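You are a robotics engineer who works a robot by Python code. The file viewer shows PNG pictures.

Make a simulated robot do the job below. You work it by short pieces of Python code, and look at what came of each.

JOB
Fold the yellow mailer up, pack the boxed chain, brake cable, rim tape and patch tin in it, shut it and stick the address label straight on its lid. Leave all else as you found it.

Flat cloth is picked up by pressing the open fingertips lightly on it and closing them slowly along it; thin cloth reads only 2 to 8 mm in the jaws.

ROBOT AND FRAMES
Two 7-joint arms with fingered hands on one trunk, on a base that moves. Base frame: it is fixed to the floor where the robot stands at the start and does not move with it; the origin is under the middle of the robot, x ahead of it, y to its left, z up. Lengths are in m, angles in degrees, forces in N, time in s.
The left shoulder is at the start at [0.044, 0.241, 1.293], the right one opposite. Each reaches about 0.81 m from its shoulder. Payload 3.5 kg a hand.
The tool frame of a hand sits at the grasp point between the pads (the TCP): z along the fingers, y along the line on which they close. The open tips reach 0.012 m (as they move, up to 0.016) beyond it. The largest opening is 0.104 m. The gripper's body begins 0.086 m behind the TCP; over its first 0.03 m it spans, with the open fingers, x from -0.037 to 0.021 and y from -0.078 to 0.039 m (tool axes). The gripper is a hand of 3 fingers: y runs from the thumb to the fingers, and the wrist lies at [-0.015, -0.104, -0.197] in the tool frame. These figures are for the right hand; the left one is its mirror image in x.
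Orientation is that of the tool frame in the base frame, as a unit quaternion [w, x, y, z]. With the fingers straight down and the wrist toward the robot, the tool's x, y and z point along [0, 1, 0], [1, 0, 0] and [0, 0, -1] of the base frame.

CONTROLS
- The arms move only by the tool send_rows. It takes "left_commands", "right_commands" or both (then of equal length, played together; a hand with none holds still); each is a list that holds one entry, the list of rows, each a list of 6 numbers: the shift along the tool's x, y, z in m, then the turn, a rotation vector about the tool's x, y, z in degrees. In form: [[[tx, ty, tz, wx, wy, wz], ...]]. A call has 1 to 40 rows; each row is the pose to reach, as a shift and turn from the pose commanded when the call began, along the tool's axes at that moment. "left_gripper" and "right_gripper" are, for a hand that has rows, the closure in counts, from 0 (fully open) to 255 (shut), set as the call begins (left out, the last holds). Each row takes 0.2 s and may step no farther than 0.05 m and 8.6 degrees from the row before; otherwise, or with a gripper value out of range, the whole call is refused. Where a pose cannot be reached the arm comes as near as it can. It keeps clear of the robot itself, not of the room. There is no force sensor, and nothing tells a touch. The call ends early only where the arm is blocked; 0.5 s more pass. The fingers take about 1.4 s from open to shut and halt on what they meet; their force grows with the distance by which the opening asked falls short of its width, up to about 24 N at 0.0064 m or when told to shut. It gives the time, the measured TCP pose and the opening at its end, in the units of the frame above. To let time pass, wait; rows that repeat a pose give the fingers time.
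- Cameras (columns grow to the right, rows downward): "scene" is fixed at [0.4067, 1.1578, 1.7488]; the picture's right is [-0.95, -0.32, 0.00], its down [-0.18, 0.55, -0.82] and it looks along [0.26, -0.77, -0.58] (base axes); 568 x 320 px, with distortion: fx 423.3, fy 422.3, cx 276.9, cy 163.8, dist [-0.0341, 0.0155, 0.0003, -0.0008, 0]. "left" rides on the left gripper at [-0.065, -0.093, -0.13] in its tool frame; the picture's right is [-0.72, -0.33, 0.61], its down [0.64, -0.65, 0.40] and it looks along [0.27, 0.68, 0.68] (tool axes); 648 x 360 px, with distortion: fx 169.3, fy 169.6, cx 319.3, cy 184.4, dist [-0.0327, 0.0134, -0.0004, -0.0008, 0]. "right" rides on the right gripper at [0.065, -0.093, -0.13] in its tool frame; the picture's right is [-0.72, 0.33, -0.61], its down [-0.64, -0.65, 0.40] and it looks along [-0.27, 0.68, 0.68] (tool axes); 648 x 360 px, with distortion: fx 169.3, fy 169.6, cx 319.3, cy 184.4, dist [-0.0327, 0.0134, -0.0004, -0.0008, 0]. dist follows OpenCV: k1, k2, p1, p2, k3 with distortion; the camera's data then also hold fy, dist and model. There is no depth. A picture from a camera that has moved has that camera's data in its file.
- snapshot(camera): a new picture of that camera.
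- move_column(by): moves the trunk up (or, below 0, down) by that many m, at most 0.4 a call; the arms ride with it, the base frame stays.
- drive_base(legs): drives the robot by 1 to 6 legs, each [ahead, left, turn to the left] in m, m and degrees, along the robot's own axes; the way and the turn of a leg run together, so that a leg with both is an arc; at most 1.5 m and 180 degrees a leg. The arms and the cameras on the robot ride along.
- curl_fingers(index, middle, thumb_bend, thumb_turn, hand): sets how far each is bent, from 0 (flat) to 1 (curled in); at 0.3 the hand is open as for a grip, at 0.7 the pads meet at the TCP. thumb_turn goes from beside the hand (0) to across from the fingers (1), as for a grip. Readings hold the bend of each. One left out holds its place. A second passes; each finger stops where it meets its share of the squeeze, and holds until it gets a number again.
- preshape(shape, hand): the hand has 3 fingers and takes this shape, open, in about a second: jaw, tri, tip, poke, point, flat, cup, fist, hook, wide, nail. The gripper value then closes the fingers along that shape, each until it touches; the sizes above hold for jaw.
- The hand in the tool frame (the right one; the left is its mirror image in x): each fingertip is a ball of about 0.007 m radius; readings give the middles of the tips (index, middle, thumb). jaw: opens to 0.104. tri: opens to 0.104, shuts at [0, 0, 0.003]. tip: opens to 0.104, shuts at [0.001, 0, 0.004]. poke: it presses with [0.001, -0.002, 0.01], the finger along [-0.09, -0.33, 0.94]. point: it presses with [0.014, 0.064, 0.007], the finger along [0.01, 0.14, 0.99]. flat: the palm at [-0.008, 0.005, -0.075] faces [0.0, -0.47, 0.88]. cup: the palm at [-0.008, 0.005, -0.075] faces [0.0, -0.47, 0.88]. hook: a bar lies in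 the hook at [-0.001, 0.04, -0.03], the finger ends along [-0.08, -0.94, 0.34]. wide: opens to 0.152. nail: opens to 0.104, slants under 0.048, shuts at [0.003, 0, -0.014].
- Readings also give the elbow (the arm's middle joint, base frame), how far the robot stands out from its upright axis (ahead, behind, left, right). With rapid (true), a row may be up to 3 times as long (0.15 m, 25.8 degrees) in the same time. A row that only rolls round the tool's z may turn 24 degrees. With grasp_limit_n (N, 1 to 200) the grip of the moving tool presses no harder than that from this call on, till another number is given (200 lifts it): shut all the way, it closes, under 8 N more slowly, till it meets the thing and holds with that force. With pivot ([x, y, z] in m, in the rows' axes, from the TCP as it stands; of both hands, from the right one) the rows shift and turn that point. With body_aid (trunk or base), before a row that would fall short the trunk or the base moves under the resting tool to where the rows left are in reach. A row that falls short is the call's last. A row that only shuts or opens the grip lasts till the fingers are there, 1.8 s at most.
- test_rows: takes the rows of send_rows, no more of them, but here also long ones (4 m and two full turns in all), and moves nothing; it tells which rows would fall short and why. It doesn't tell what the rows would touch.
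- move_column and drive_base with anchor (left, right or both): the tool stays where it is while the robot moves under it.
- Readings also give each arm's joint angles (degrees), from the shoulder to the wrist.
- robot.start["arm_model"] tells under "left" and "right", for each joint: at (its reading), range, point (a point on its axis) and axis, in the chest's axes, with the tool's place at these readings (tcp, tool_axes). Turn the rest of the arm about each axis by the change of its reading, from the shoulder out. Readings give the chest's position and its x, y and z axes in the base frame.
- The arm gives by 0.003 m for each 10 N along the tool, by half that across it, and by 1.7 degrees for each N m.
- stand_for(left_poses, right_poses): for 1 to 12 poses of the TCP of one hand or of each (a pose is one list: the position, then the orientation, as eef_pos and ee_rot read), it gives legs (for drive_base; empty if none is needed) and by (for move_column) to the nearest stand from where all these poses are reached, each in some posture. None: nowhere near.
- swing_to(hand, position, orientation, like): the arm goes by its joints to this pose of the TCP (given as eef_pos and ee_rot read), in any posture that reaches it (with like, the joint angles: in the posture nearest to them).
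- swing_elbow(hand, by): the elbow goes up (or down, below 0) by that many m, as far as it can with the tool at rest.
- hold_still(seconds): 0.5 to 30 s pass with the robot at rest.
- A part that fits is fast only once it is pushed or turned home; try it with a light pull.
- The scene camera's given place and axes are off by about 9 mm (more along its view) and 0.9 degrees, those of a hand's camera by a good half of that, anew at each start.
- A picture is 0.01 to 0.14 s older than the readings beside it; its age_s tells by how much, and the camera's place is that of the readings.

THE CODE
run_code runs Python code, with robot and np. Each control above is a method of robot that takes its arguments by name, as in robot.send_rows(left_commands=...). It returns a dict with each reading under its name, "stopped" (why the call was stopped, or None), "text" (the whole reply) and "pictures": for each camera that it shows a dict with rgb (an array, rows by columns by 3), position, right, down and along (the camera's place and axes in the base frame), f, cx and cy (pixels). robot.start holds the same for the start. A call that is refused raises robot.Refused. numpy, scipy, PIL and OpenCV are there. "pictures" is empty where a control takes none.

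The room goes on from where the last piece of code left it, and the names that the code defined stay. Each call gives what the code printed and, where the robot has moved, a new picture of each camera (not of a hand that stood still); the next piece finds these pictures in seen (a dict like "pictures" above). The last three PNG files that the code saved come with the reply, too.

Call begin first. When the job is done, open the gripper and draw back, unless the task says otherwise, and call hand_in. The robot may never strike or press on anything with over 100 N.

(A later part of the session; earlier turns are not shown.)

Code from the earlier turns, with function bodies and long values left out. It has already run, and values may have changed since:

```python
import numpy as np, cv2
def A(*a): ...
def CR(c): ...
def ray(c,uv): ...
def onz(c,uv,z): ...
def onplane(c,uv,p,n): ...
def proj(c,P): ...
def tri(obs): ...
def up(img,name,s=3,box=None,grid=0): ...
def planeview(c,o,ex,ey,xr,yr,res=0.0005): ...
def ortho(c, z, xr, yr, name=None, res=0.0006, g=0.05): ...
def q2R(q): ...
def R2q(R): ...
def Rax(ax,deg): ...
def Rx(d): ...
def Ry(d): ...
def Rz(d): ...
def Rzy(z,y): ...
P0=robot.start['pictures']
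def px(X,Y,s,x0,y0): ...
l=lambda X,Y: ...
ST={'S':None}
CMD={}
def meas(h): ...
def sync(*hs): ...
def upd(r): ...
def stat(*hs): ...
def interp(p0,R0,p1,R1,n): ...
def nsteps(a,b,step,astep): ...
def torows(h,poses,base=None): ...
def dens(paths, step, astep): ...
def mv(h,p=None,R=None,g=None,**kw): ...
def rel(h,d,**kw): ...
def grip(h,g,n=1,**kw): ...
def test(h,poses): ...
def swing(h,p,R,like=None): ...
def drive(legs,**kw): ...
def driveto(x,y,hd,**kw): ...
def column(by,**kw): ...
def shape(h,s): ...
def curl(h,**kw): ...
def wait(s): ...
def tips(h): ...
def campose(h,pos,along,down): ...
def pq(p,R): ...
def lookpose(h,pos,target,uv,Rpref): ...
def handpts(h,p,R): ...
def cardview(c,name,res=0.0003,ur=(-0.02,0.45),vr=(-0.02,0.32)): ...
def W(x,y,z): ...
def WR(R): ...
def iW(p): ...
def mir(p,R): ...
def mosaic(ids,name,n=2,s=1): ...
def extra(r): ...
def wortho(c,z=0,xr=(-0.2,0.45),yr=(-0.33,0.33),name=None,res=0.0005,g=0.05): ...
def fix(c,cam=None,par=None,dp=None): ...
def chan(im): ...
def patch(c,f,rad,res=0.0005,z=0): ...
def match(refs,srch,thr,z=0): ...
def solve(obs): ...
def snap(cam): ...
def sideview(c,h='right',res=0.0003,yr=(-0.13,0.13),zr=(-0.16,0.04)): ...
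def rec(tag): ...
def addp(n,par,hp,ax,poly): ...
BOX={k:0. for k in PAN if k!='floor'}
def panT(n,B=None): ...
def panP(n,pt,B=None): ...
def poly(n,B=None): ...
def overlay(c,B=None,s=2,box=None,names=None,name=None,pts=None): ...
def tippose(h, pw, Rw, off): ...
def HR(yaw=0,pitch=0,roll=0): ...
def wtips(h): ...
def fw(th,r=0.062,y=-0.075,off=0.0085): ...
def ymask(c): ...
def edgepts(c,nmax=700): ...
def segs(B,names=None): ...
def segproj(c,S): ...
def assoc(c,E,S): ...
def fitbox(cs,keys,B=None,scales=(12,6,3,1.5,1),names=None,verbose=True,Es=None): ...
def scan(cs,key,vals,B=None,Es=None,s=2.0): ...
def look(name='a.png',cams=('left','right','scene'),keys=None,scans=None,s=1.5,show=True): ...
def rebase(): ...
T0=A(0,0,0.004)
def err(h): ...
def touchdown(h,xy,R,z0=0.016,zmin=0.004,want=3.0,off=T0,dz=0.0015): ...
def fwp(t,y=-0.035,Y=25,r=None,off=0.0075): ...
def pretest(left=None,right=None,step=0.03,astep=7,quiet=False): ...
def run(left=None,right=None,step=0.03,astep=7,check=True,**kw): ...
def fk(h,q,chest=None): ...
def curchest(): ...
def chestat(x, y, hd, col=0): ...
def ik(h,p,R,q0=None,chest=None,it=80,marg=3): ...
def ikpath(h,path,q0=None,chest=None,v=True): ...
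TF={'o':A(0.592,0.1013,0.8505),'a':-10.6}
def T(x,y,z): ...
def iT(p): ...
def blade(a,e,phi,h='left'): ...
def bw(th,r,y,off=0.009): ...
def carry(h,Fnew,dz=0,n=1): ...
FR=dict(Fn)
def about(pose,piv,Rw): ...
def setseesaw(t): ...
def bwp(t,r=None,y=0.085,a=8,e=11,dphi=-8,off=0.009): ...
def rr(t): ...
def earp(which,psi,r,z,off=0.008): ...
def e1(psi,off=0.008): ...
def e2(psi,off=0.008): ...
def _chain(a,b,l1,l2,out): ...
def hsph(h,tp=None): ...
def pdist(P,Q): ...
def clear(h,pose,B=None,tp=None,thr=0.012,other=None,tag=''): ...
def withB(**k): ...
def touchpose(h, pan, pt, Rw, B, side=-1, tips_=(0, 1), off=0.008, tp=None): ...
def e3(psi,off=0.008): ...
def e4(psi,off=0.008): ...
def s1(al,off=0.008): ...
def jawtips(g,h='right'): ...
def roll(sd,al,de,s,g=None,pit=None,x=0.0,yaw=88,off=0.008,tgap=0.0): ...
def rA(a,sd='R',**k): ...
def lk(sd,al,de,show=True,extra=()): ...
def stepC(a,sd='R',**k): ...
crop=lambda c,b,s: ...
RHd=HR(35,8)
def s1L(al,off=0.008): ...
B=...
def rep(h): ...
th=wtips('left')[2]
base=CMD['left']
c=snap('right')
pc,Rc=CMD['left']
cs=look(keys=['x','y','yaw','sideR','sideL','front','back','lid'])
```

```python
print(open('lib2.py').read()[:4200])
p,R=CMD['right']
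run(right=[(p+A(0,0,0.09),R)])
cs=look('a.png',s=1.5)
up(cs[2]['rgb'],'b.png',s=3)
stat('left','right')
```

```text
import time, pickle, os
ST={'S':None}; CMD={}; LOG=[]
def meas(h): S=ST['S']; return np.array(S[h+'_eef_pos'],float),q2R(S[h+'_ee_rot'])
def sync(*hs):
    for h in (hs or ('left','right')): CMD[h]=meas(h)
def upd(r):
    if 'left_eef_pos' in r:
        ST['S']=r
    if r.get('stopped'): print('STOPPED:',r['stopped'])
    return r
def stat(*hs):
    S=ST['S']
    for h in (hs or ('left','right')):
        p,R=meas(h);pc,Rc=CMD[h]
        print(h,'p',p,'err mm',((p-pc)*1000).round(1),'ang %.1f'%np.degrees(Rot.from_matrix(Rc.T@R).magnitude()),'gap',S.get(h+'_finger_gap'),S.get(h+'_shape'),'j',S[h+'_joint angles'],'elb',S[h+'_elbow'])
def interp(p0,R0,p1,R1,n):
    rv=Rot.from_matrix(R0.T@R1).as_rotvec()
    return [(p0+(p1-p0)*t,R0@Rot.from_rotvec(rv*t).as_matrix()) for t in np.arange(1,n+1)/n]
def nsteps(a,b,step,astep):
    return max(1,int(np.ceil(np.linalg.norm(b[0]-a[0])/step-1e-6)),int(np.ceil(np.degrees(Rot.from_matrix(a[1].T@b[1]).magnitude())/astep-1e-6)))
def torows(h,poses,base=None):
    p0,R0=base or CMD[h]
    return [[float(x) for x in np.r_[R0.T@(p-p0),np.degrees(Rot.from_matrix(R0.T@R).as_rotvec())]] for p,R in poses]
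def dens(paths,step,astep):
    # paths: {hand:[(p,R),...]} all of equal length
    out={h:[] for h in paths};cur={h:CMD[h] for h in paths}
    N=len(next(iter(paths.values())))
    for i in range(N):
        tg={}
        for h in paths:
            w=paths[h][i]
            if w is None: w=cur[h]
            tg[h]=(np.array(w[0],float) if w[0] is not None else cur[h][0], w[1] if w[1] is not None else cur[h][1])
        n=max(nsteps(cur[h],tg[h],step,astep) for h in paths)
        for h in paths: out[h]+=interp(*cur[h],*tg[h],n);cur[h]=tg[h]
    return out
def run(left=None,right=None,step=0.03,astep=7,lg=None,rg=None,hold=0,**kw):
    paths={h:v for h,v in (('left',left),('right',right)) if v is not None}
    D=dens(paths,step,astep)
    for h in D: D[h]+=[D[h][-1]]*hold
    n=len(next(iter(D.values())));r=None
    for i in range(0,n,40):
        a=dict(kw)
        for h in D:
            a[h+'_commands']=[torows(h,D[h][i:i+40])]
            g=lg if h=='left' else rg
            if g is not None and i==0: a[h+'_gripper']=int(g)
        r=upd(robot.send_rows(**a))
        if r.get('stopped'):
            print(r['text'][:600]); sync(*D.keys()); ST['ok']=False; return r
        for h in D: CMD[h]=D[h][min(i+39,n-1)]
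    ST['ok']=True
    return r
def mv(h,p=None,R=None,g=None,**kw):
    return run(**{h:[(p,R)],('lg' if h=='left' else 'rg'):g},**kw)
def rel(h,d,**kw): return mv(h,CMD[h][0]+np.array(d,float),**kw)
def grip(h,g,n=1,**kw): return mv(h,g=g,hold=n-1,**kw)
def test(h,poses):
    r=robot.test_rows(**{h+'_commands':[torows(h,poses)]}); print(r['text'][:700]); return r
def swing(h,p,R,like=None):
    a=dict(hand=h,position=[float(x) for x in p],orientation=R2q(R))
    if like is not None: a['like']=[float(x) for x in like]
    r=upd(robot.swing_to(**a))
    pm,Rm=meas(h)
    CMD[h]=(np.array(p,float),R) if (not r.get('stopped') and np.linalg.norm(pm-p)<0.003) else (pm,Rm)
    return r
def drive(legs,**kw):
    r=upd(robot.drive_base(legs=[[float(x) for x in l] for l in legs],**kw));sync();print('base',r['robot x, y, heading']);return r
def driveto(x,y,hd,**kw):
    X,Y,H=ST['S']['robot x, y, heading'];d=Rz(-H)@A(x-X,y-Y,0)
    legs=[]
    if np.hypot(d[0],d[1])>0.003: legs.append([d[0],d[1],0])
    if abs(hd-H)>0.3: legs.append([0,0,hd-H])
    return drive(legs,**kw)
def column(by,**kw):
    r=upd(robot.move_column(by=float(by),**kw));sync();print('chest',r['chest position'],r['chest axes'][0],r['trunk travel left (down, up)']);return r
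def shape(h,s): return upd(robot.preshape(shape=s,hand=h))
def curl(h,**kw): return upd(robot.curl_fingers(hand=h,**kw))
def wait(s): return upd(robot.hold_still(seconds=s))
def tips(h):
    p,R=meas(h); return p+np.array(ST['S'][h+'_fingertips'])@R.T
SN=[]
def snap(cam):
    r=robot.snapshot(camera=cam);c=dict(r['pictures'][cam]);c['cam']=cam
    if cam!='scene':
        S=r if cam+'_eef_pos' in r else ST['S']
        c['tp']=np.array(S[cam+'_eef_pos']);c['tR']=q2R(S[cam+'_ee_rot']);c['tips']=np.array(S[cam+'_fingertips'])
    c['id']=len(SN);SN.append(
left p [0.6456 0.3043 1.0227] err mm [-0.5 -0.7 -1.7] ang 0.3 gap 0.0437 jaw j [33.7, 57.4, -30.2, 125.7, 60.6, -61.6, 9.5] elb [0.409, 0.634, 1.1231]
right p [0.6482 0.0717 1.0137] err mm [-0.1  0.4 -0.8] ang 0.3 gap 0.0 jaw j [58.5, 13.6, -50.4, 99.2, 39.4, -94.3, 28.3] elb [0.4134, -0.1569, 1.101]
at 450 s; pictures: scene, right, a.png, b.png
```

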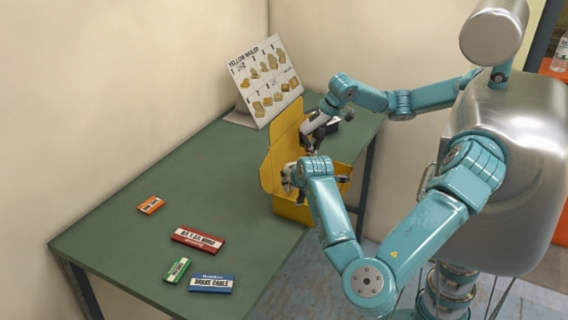

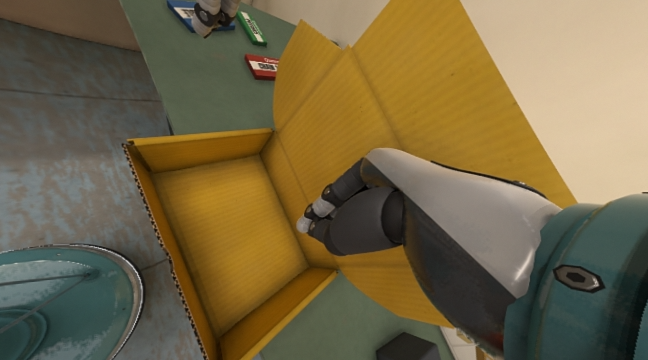

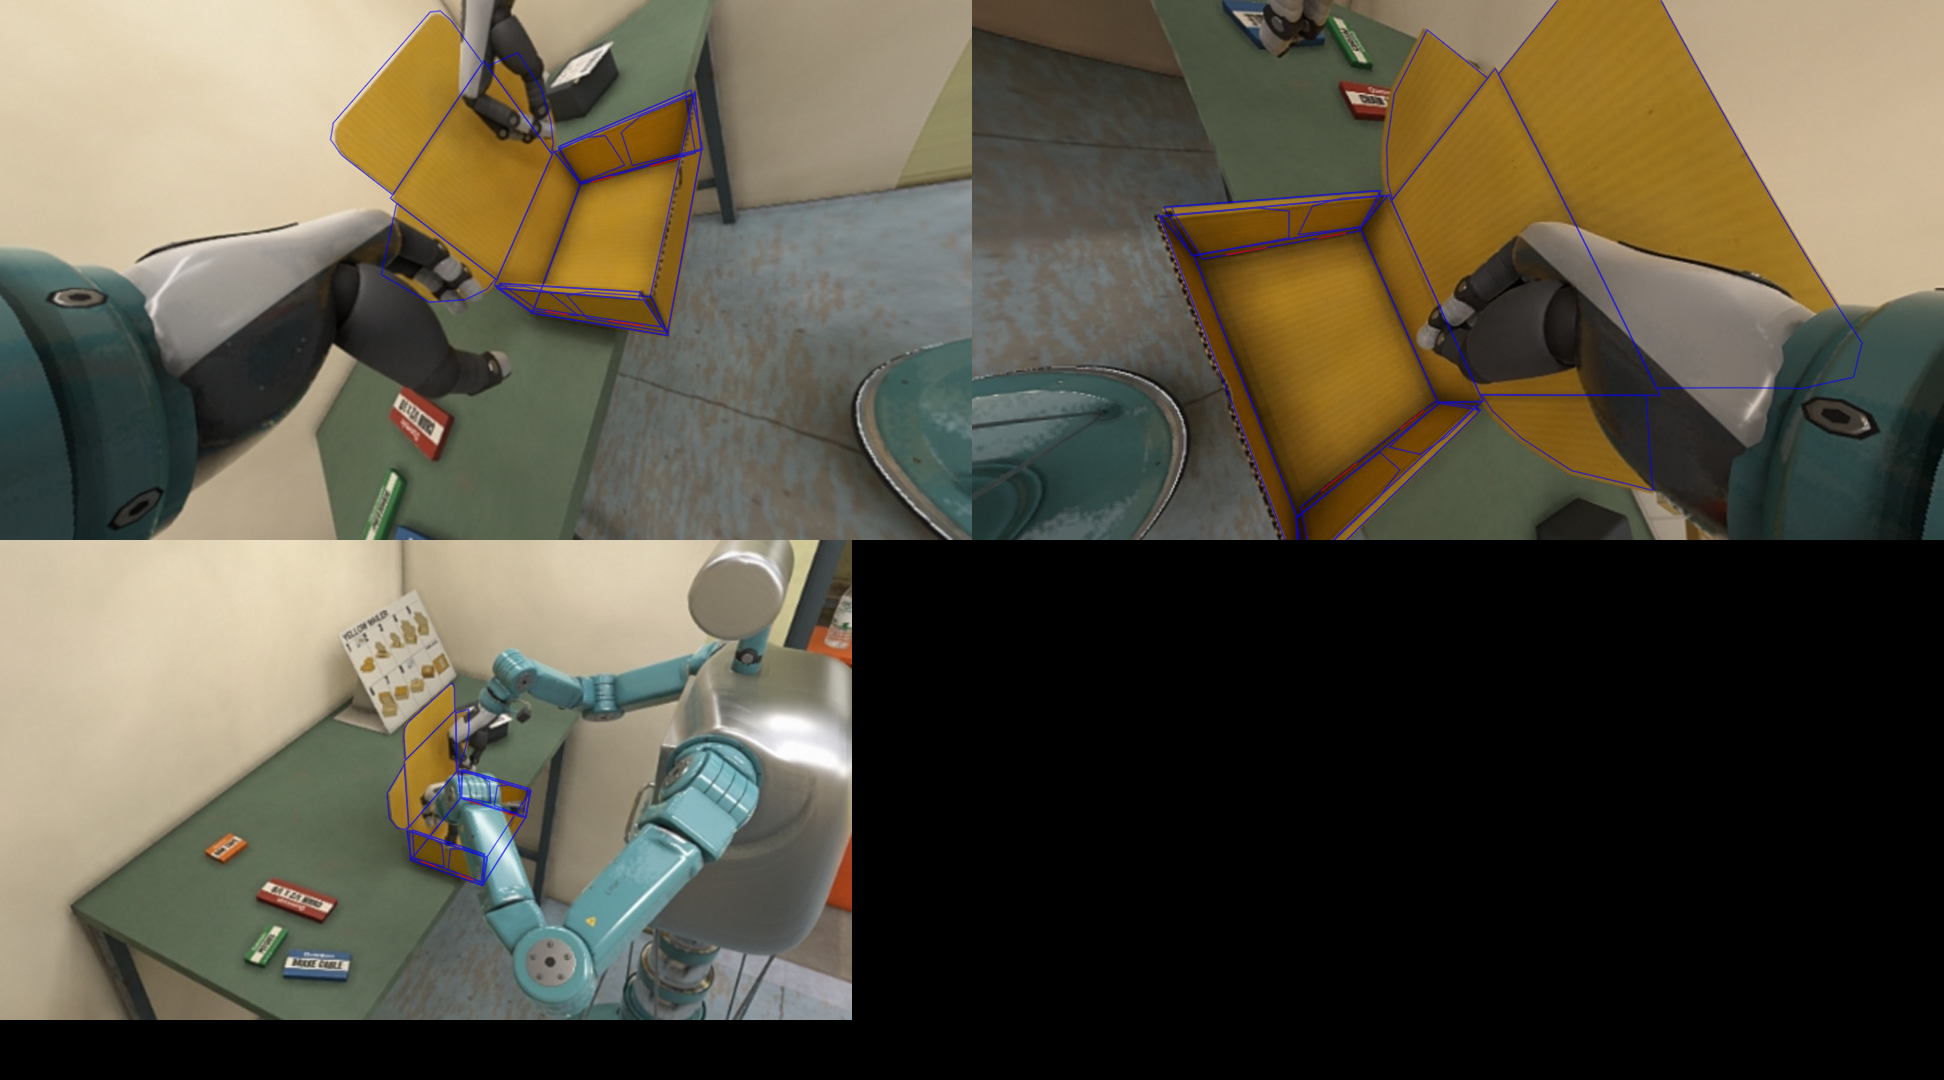

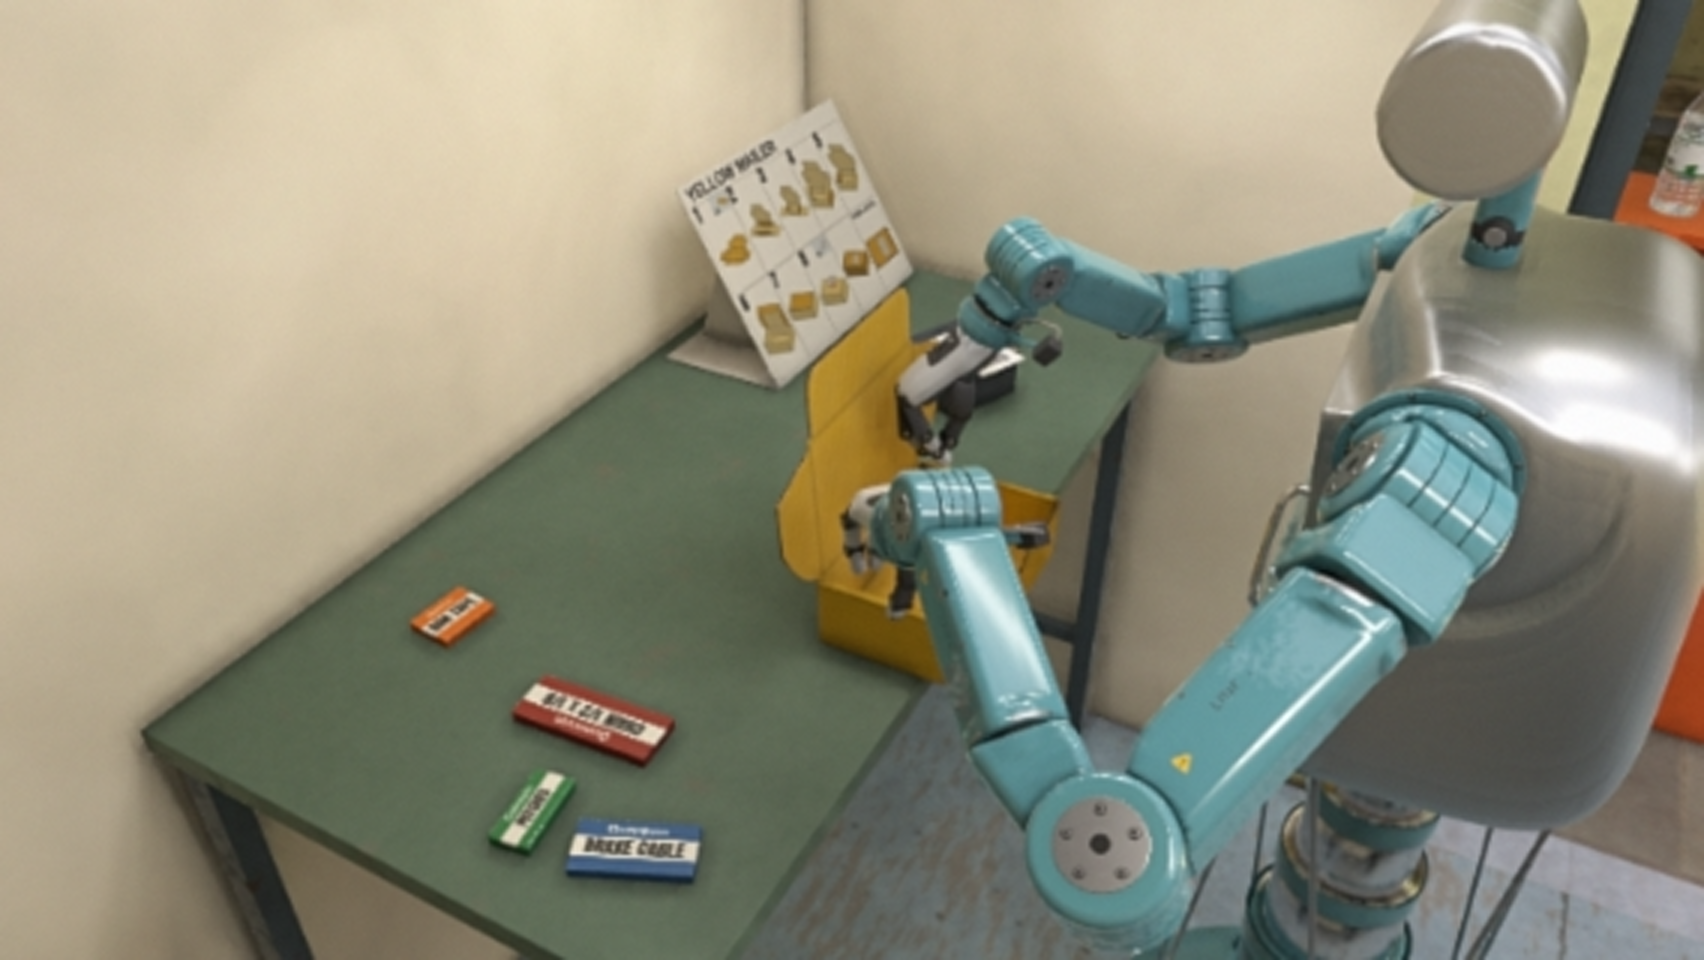

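```python
BOX.update(back=86,lid=0.5)
cs=look('a.png',keys=['x','y','yaw','front','back','lid'],show=False)
print({k:round(v,4) for k,v in BOX.items()})
rebase()
Rp=HR(0,8)
xw=-0.0814-0.04/np.tan(np.radians(BOX['front']))
P1=tippose('right',(xw,-0.01,0.13),Rp,T0);P2=tippose('right',(xw,-0.01,0.04),Rp,T0)
clear('right',P1,tp=jawtips(170),other=CMD['left']);clear('right',P2,tp=jawtips(170),other=CMD['left'])
run(right=[P1],rg=170)
run(right=[P2],step=0.02)
rep('right')
cs=look('a.png')
```

```text
{'x': -0.0002, 'y': -0.0005, 'yaw': -0.4, 'front': 87.1, 'back': 86.0, 'lid': -0.3} [0.32 0.38 0.43]
{'front': 87.0747, 'back': 85.9745, 'lid': -0.3, 'tuck': 0.0, 'feL': 90, 'beL': 90, 'dustL': 0.0, 'sideL': 88.028, 'stripL': 90, 'inL': 90, 'feR': 90, 'beR': 90, 'dustR': 0.0, 'sideR': 88.3983, 'stripR': 90, 'inR': 90, 'x': -0.0002, 'y': -0.0005, 'z': 0, 'yaw': -0.3524, 'pitch': 0, 'roll': 0, 'score': 1.1285}
frame {'o': array([0.6327, 0.1035, 0.8505]), 'a': -9.931774926146355}
 
 
[ 0.1  0.2 -0.7] 0.0333 [[-0.0593, -0.0033, 0.0429], [-0.0605, -0.0196, 0.0427], [-0.1084, -0.0098, 0.0361]]
at 453 s; pictures: scene, right, a.png
```

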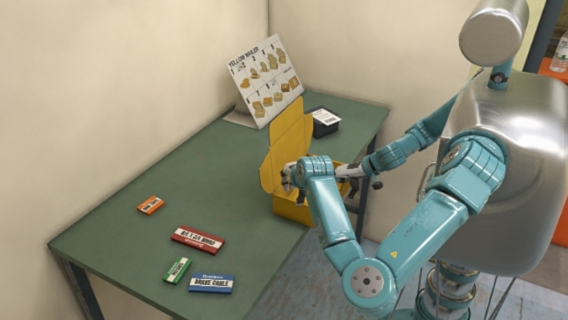

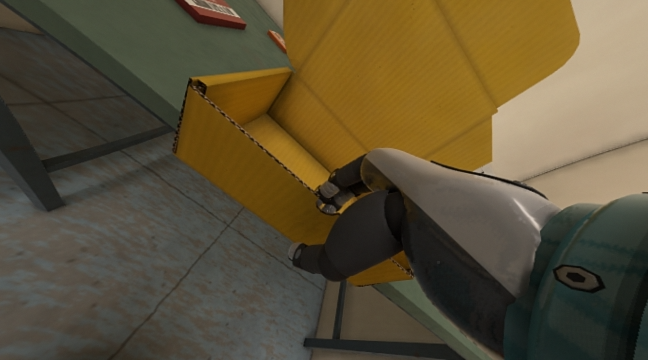

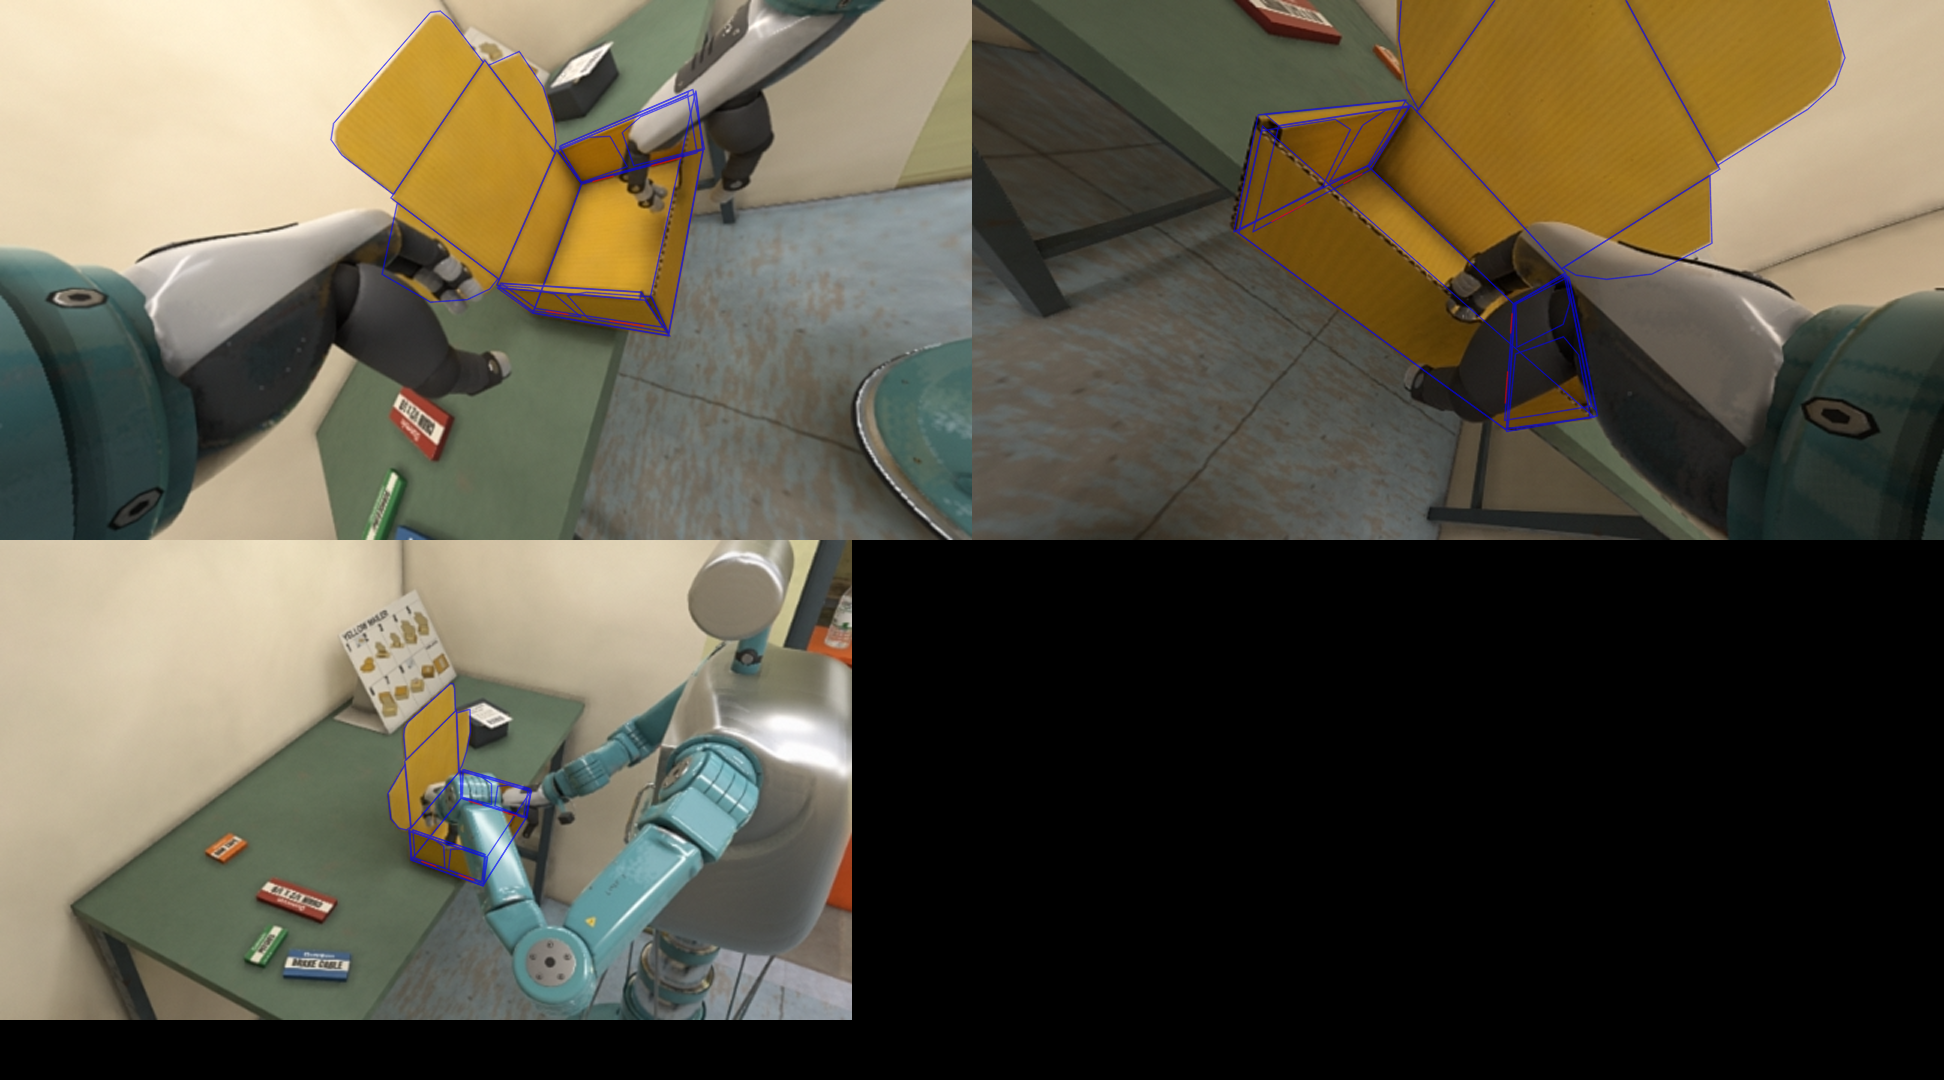

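```python
grip('right',255,n=3,grasp_limit_n=12)
rep('right')
Fn={'o':T(0.102,0.0,0),'a':-10.6}
run(right=carry('right',Fn,dz=0.001,n=6),step=0.012)
FR.update(o=Fn['o'].copy(),a=Fn['a'])
rep('right')
grip('right',150,n=3)
p,R=CMD['right'];run(right=[(p+A(0,0,0.10),R)])
cs=look('a.png',keys=['x','y','yaw','front','back','lid'])
```

```text
[ 0.1 -0.1 -0.8] 0.0003 [[-0.0794, -0.0036, 0.0397], [-0.0788, -0.021, 0.0415], [-0.0913, -0.0098, 0.0383]]
[ 0.  -1.  -0.3] 0.0003 [[-0.0808, -0.0029, 0.0411], [-0.0772, -0.0228, 0.0416], [-0.0924, -0.0105, 0.0406]]
{'x': -0.0076, 'y': 0.0092, 'yaw': 7.6, 'front': 87.6, 'back': 82.1, 'lid': 4.5} [0.39 0.33 0.53]
at 461 s; pictures: scene, right, a.png
```

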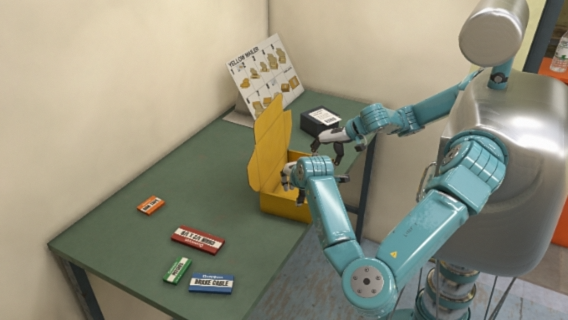

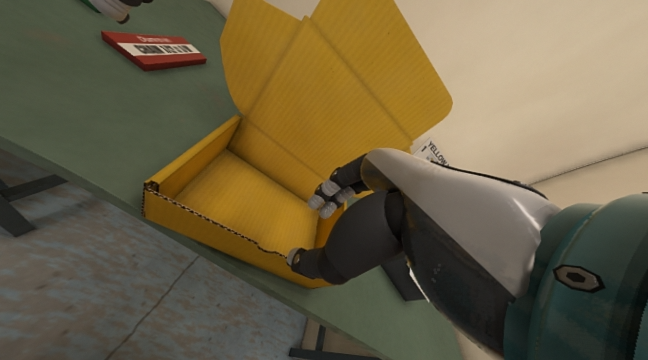

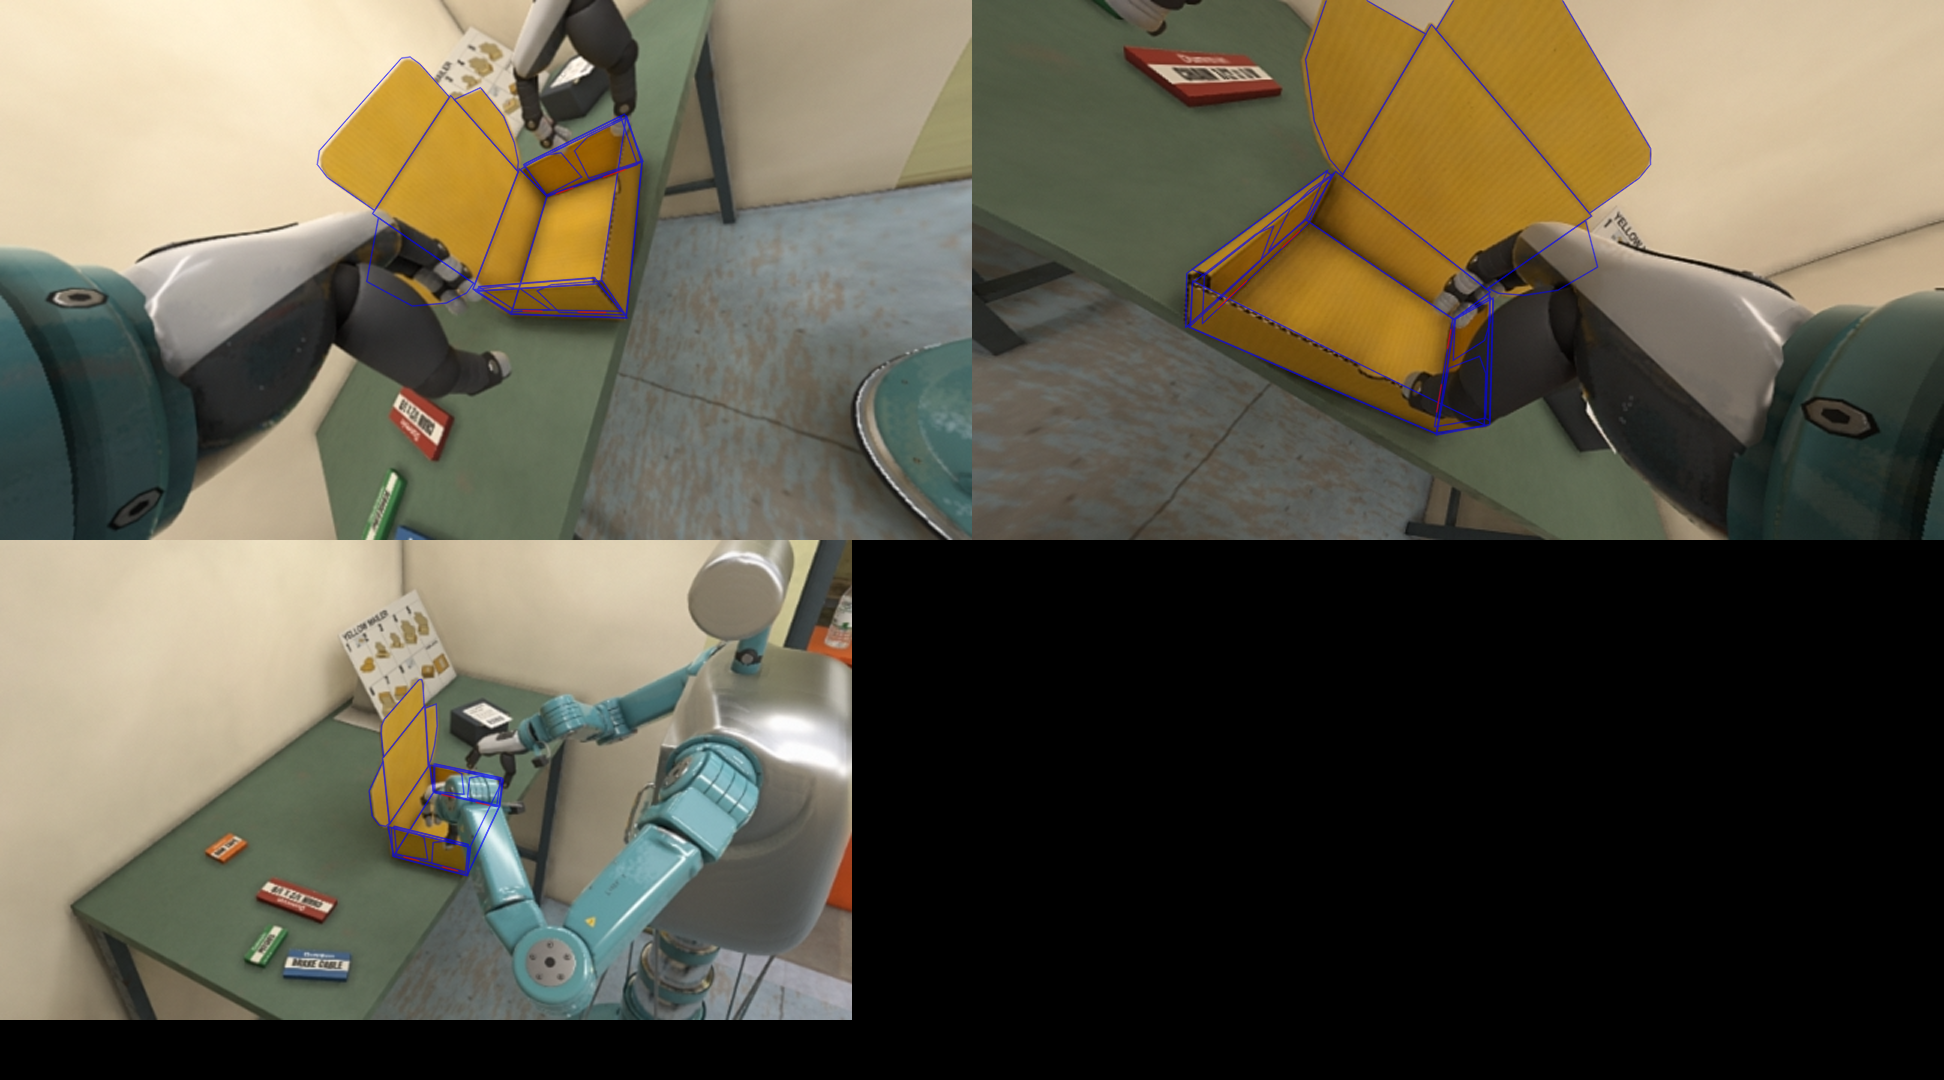

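```python
rebase()
print(iT(FR['o']))
# right hand to a parking pose
run(right=[tippose('right',(-0.08,-0.2,0.2),HR(30,10),T0)],left=[tippose('left',(-0.13,0.12,0.17),HR(-20,25),T0)],lg=255)
Rp=HR(-20,25)
B=dict(BOX)
P0=touchpose('left','front',(-0.0814-0.02,0.10),Rp,B,side=-1,tips_=(0,1,2),off=0.02)
clear('left',P0)
run(left=[(P0[0]+A(0,0,0.1),P0[1]),P0])
rep('left')
d=Rz(-10.6)@A(1,0,0)
P1=(P0[0]+d*0.042,P0[1])
run(left=[P1],step=0.008)
rep('left')
run(left=[(P1[0]-d*0.03,P1[1]),(P1[0]-d*0.03+A(0,0,0.13),P1[1])])
BOX.update(x=0.012,yaw=-7)
cs=look('a.png',keys=['x','y','yaw','front','back','lid'])
```

```text
frame {'o': array([0.6864, 0.0929, 0.8505]), 'a': -2.992540476911902}
[0.0944 0.0092 0.    ]
PRETEST (7 rows): ['left hand would fall short: row 5, 6, 7 (row 5: joint 4 at its end (1 is at the shoulder); short by 0.018 m and 4.0 degrees; the last pose is in reach with the trunk moved by 0.05 m; with body_aid the robot looks for a place from which the rows are in reach)']
Traceback (most recent call last):
  File "code86", line 4, in <module>
    run(right=[tippose('right',(-0.08,-0.2,0.2),HR(30,10),T0)],left=[tippose('left',(-0.13,0.12,0.17),HR(-20,25),T0)],lg=255)
    ~~~^^^^^^^^^^^^^^^^^^^^^^^^^^^^^^^^^^^^^^^^^^^^^^^^^^^^^^^^^^^^^^^^^^^^^^^^^^^^^^^^^^^^^^^^^^^^^^^^^^^^^^^^^^^^^^^^^^^^^^
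RuntimeError: pretest failed; nothing moved
at 461 s; pictures: scene
```

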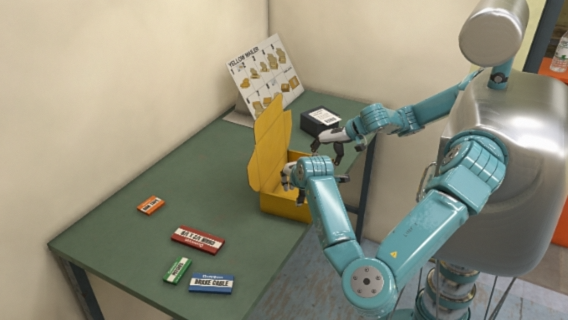

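```python
Rp=HR(-20,8)
B=dict(BOX)
P0=touchpose('left','front',(-0.0814-0.02,0.095),Rp,B,side=-1,tips_=(0,1,2),off=0.024,tp=jawtips(255,'left'))
clear('left',P0,tp=jawtips(255,'left'))
d=Rz(-10.6)@A(1,0,0)
P1=(P0[0]+d*0.045,P0[1])
run(right=[tippose('right',(-0.06,-0.2,0.17),HR(30,8),T0)],left=[tippose('left',(-0.09,0.19,0.13),Rp,T0)],lg=255)
run(left=[(P0[0]+A(0,0,0.09),P0[1]),P0])
rep('left')
run(left=[P1],step=0.008)
rep('left')
run(left=[(P1[0]-d*0.02,P1[1]),(P1[0]-d*0.02+A(0,0,0.11),P1[1])])
BOX.update(x=0.012,yaw=-7)
cs=look('a.png',keys=['x','y','yaw','front','back','lid'])
```

```text
mid1-front -10, mid2-front -9, ind1-front 4, ind2-front 4
[ 0.6 -0.1 -2.7] 0.0 [[-0.1144, 0.0871, 0.0169], [-0.1107, 0.1019, 0.0168], [-0.1181, 0.0945, 0.018]]
[ 0.3 -0.6 -0.4] 0.0 [[-0.0701, 0.0807, 0.0192], [-0.0665, 0.0955, 0.0191], [-0.0738, 0.0881, 0.0203]]
{'x': 0.0393, 'y': 0.0007, 'yaw': -9.5, 'front': 87.0, 'back': 86.0, 'lid': 0.1} [0.34 0.38 0.61]
at 468 s; pictures: scene, right, left, a.png
```

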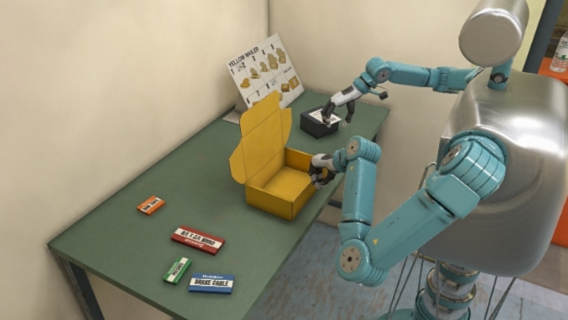

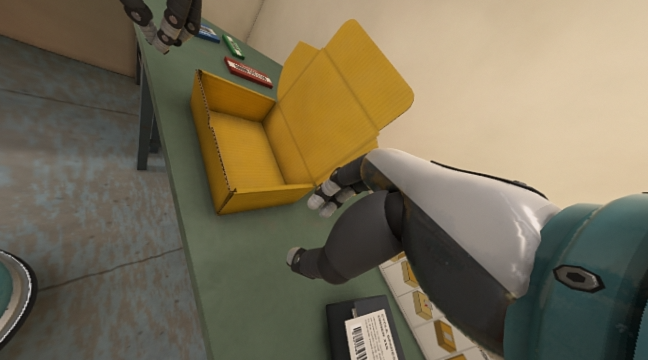

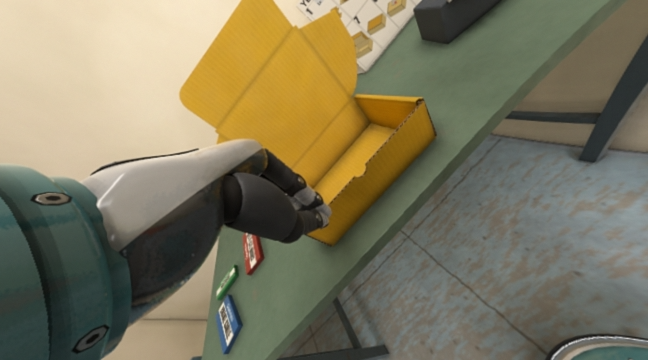

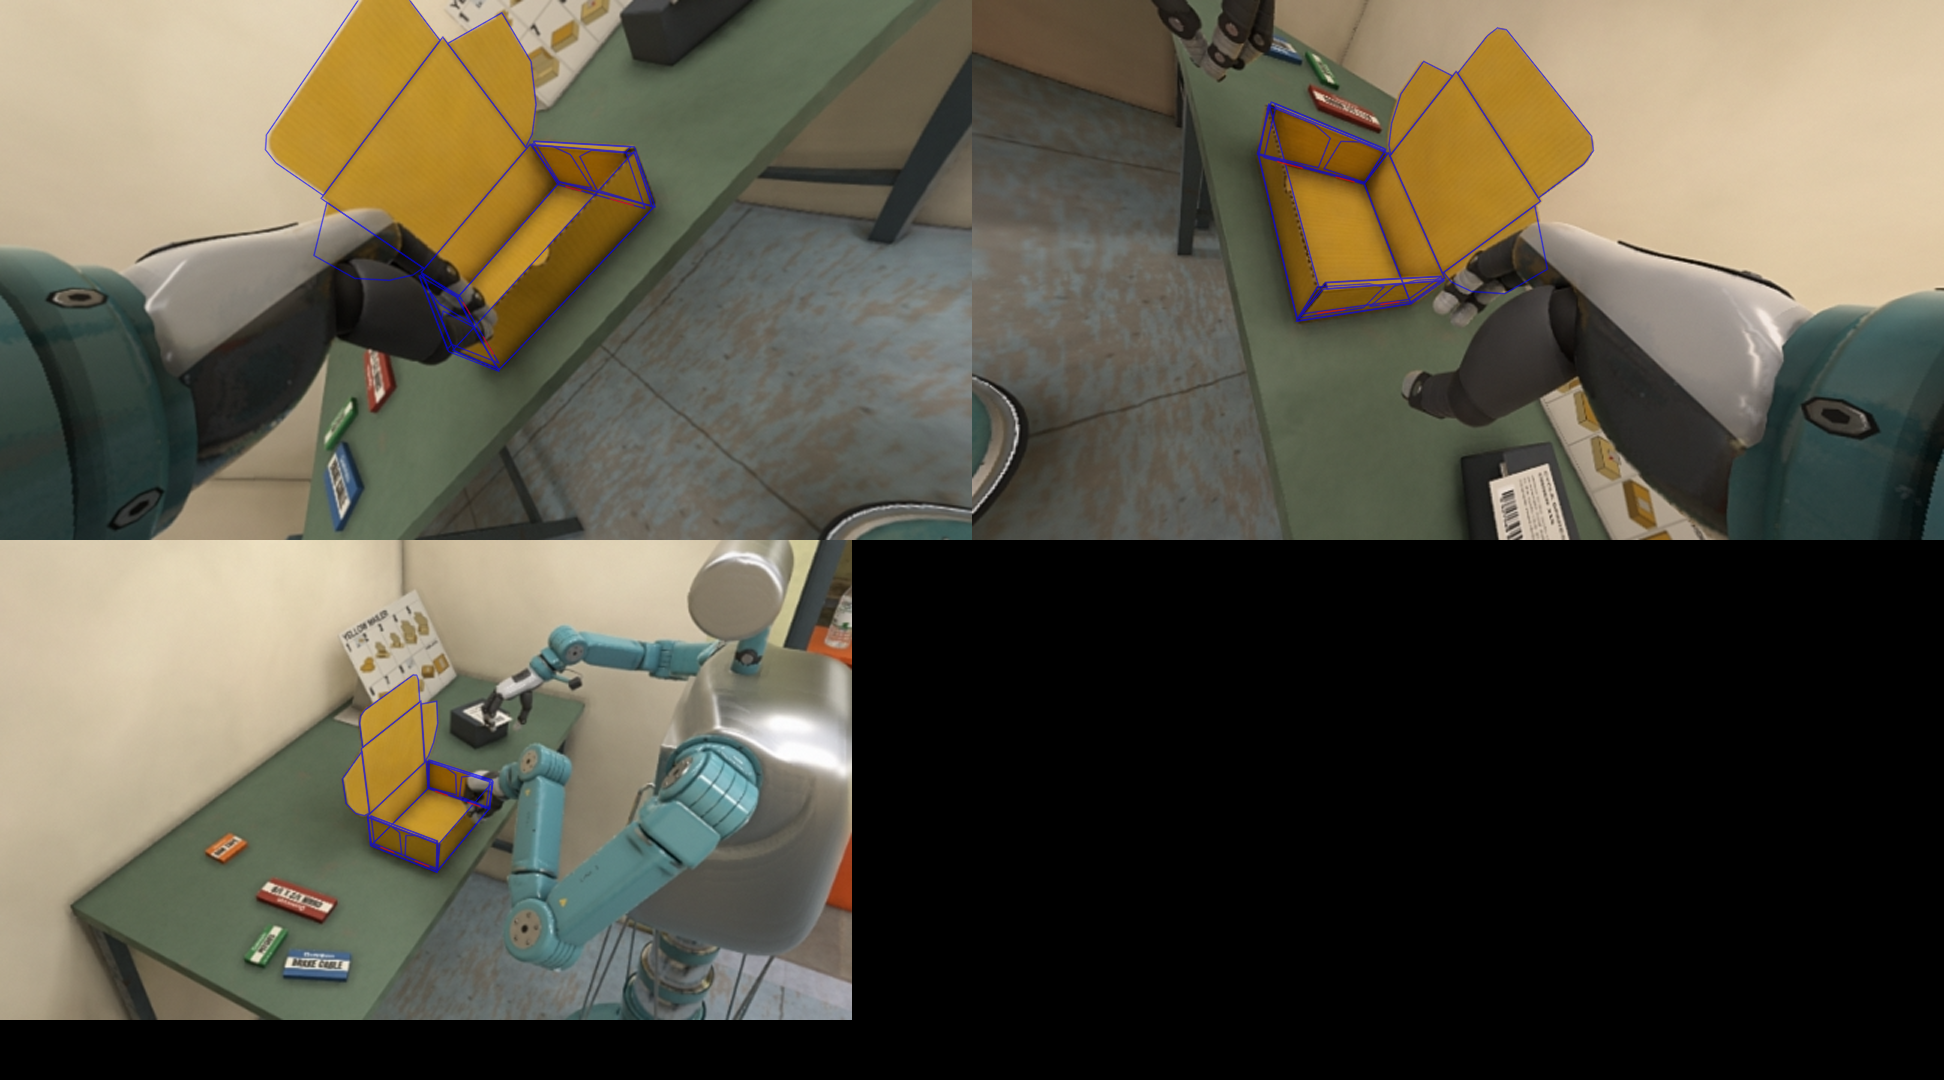

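```python
rebase()
print(iT(FR['o']))
S=ST['S']
print({k:S[k] for k in S if k not in ('pictures','text') and not k.startswith('left') and not k.startswith('right')})
def TR(R): return Rz(TF['a'])@R
def tpose(h,pt,Rt,off=T0):
    off=np.array(off,float)*(A(1,1,1) if h=='right' else A(-1,1,1));R=TR(Rt);return T(*pt)-R@off,R
for nm,pt,Rt in [('rim',(0.49,0.29,0.01),HR(0,0)),('rim10',(0.49,0.29,0.01),HR(0,10)),('rim20',(0.49,0.29,0.01),HR(0,20)),('chain',(0.265,0.35,0.01),HR(-90,0)),('patch',(0.24,0.46,0.01),HR(0,0)),('brake',(0.135,0.455,0.01),HR(-65,0))]:
    r=robot.stand_for(left_poses=[pq(*tpose('left',pt,Rt))])
    print(nm,{k:r[k] for k in r if k in ('legs','by')}, r['text'][:200] if 'legs' not in r else '')
```

```text
frame {'o': array([0.7257, 0.0916, 0.8505]), 'a': -12.523458268033256}
[0.1332 0.015  0.    ]
{'stopped': None, 'time_s': 467.5, 'trunk travel left (down, up)': [-0.359, 0.395], 'robot x, y, heading': [0.1666, 0.1785, -9.9], 'stands out': [0.55, 0.24, 0.425, 0.554], 'chest position': [0.1976, 0.1761, 1.2636], 'chest axes': [[0.981, -0.1741, -0.0856], [0.1747, 0.9846, -0.0001], [0.0843, -0.0149, 0.9963]]}
rim {'legs': [[0.3, 0.0, 0.0], [0.0, 0.0, -15.0]], 'by': 0.0} 
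rim10 {'legs': [[0.15, 0.075, 0.0], [0.0, 0.0, -15.0]], 'by': -0.2} 
rim20 {'legs': [[0.15, 0.0, 0.0]], 'by': -0.3} 
chain {'legs': [[0.225, 0.075, 0.0]], 'by': -0.1} 
patch {'legs': [[0.075, 0.075, 0.0]], 'by': -0.1} 
brake {'legs': [[0.075, 0.075, 0.0]], 'by': -0.1}
at 468 s; pictures: scene
```

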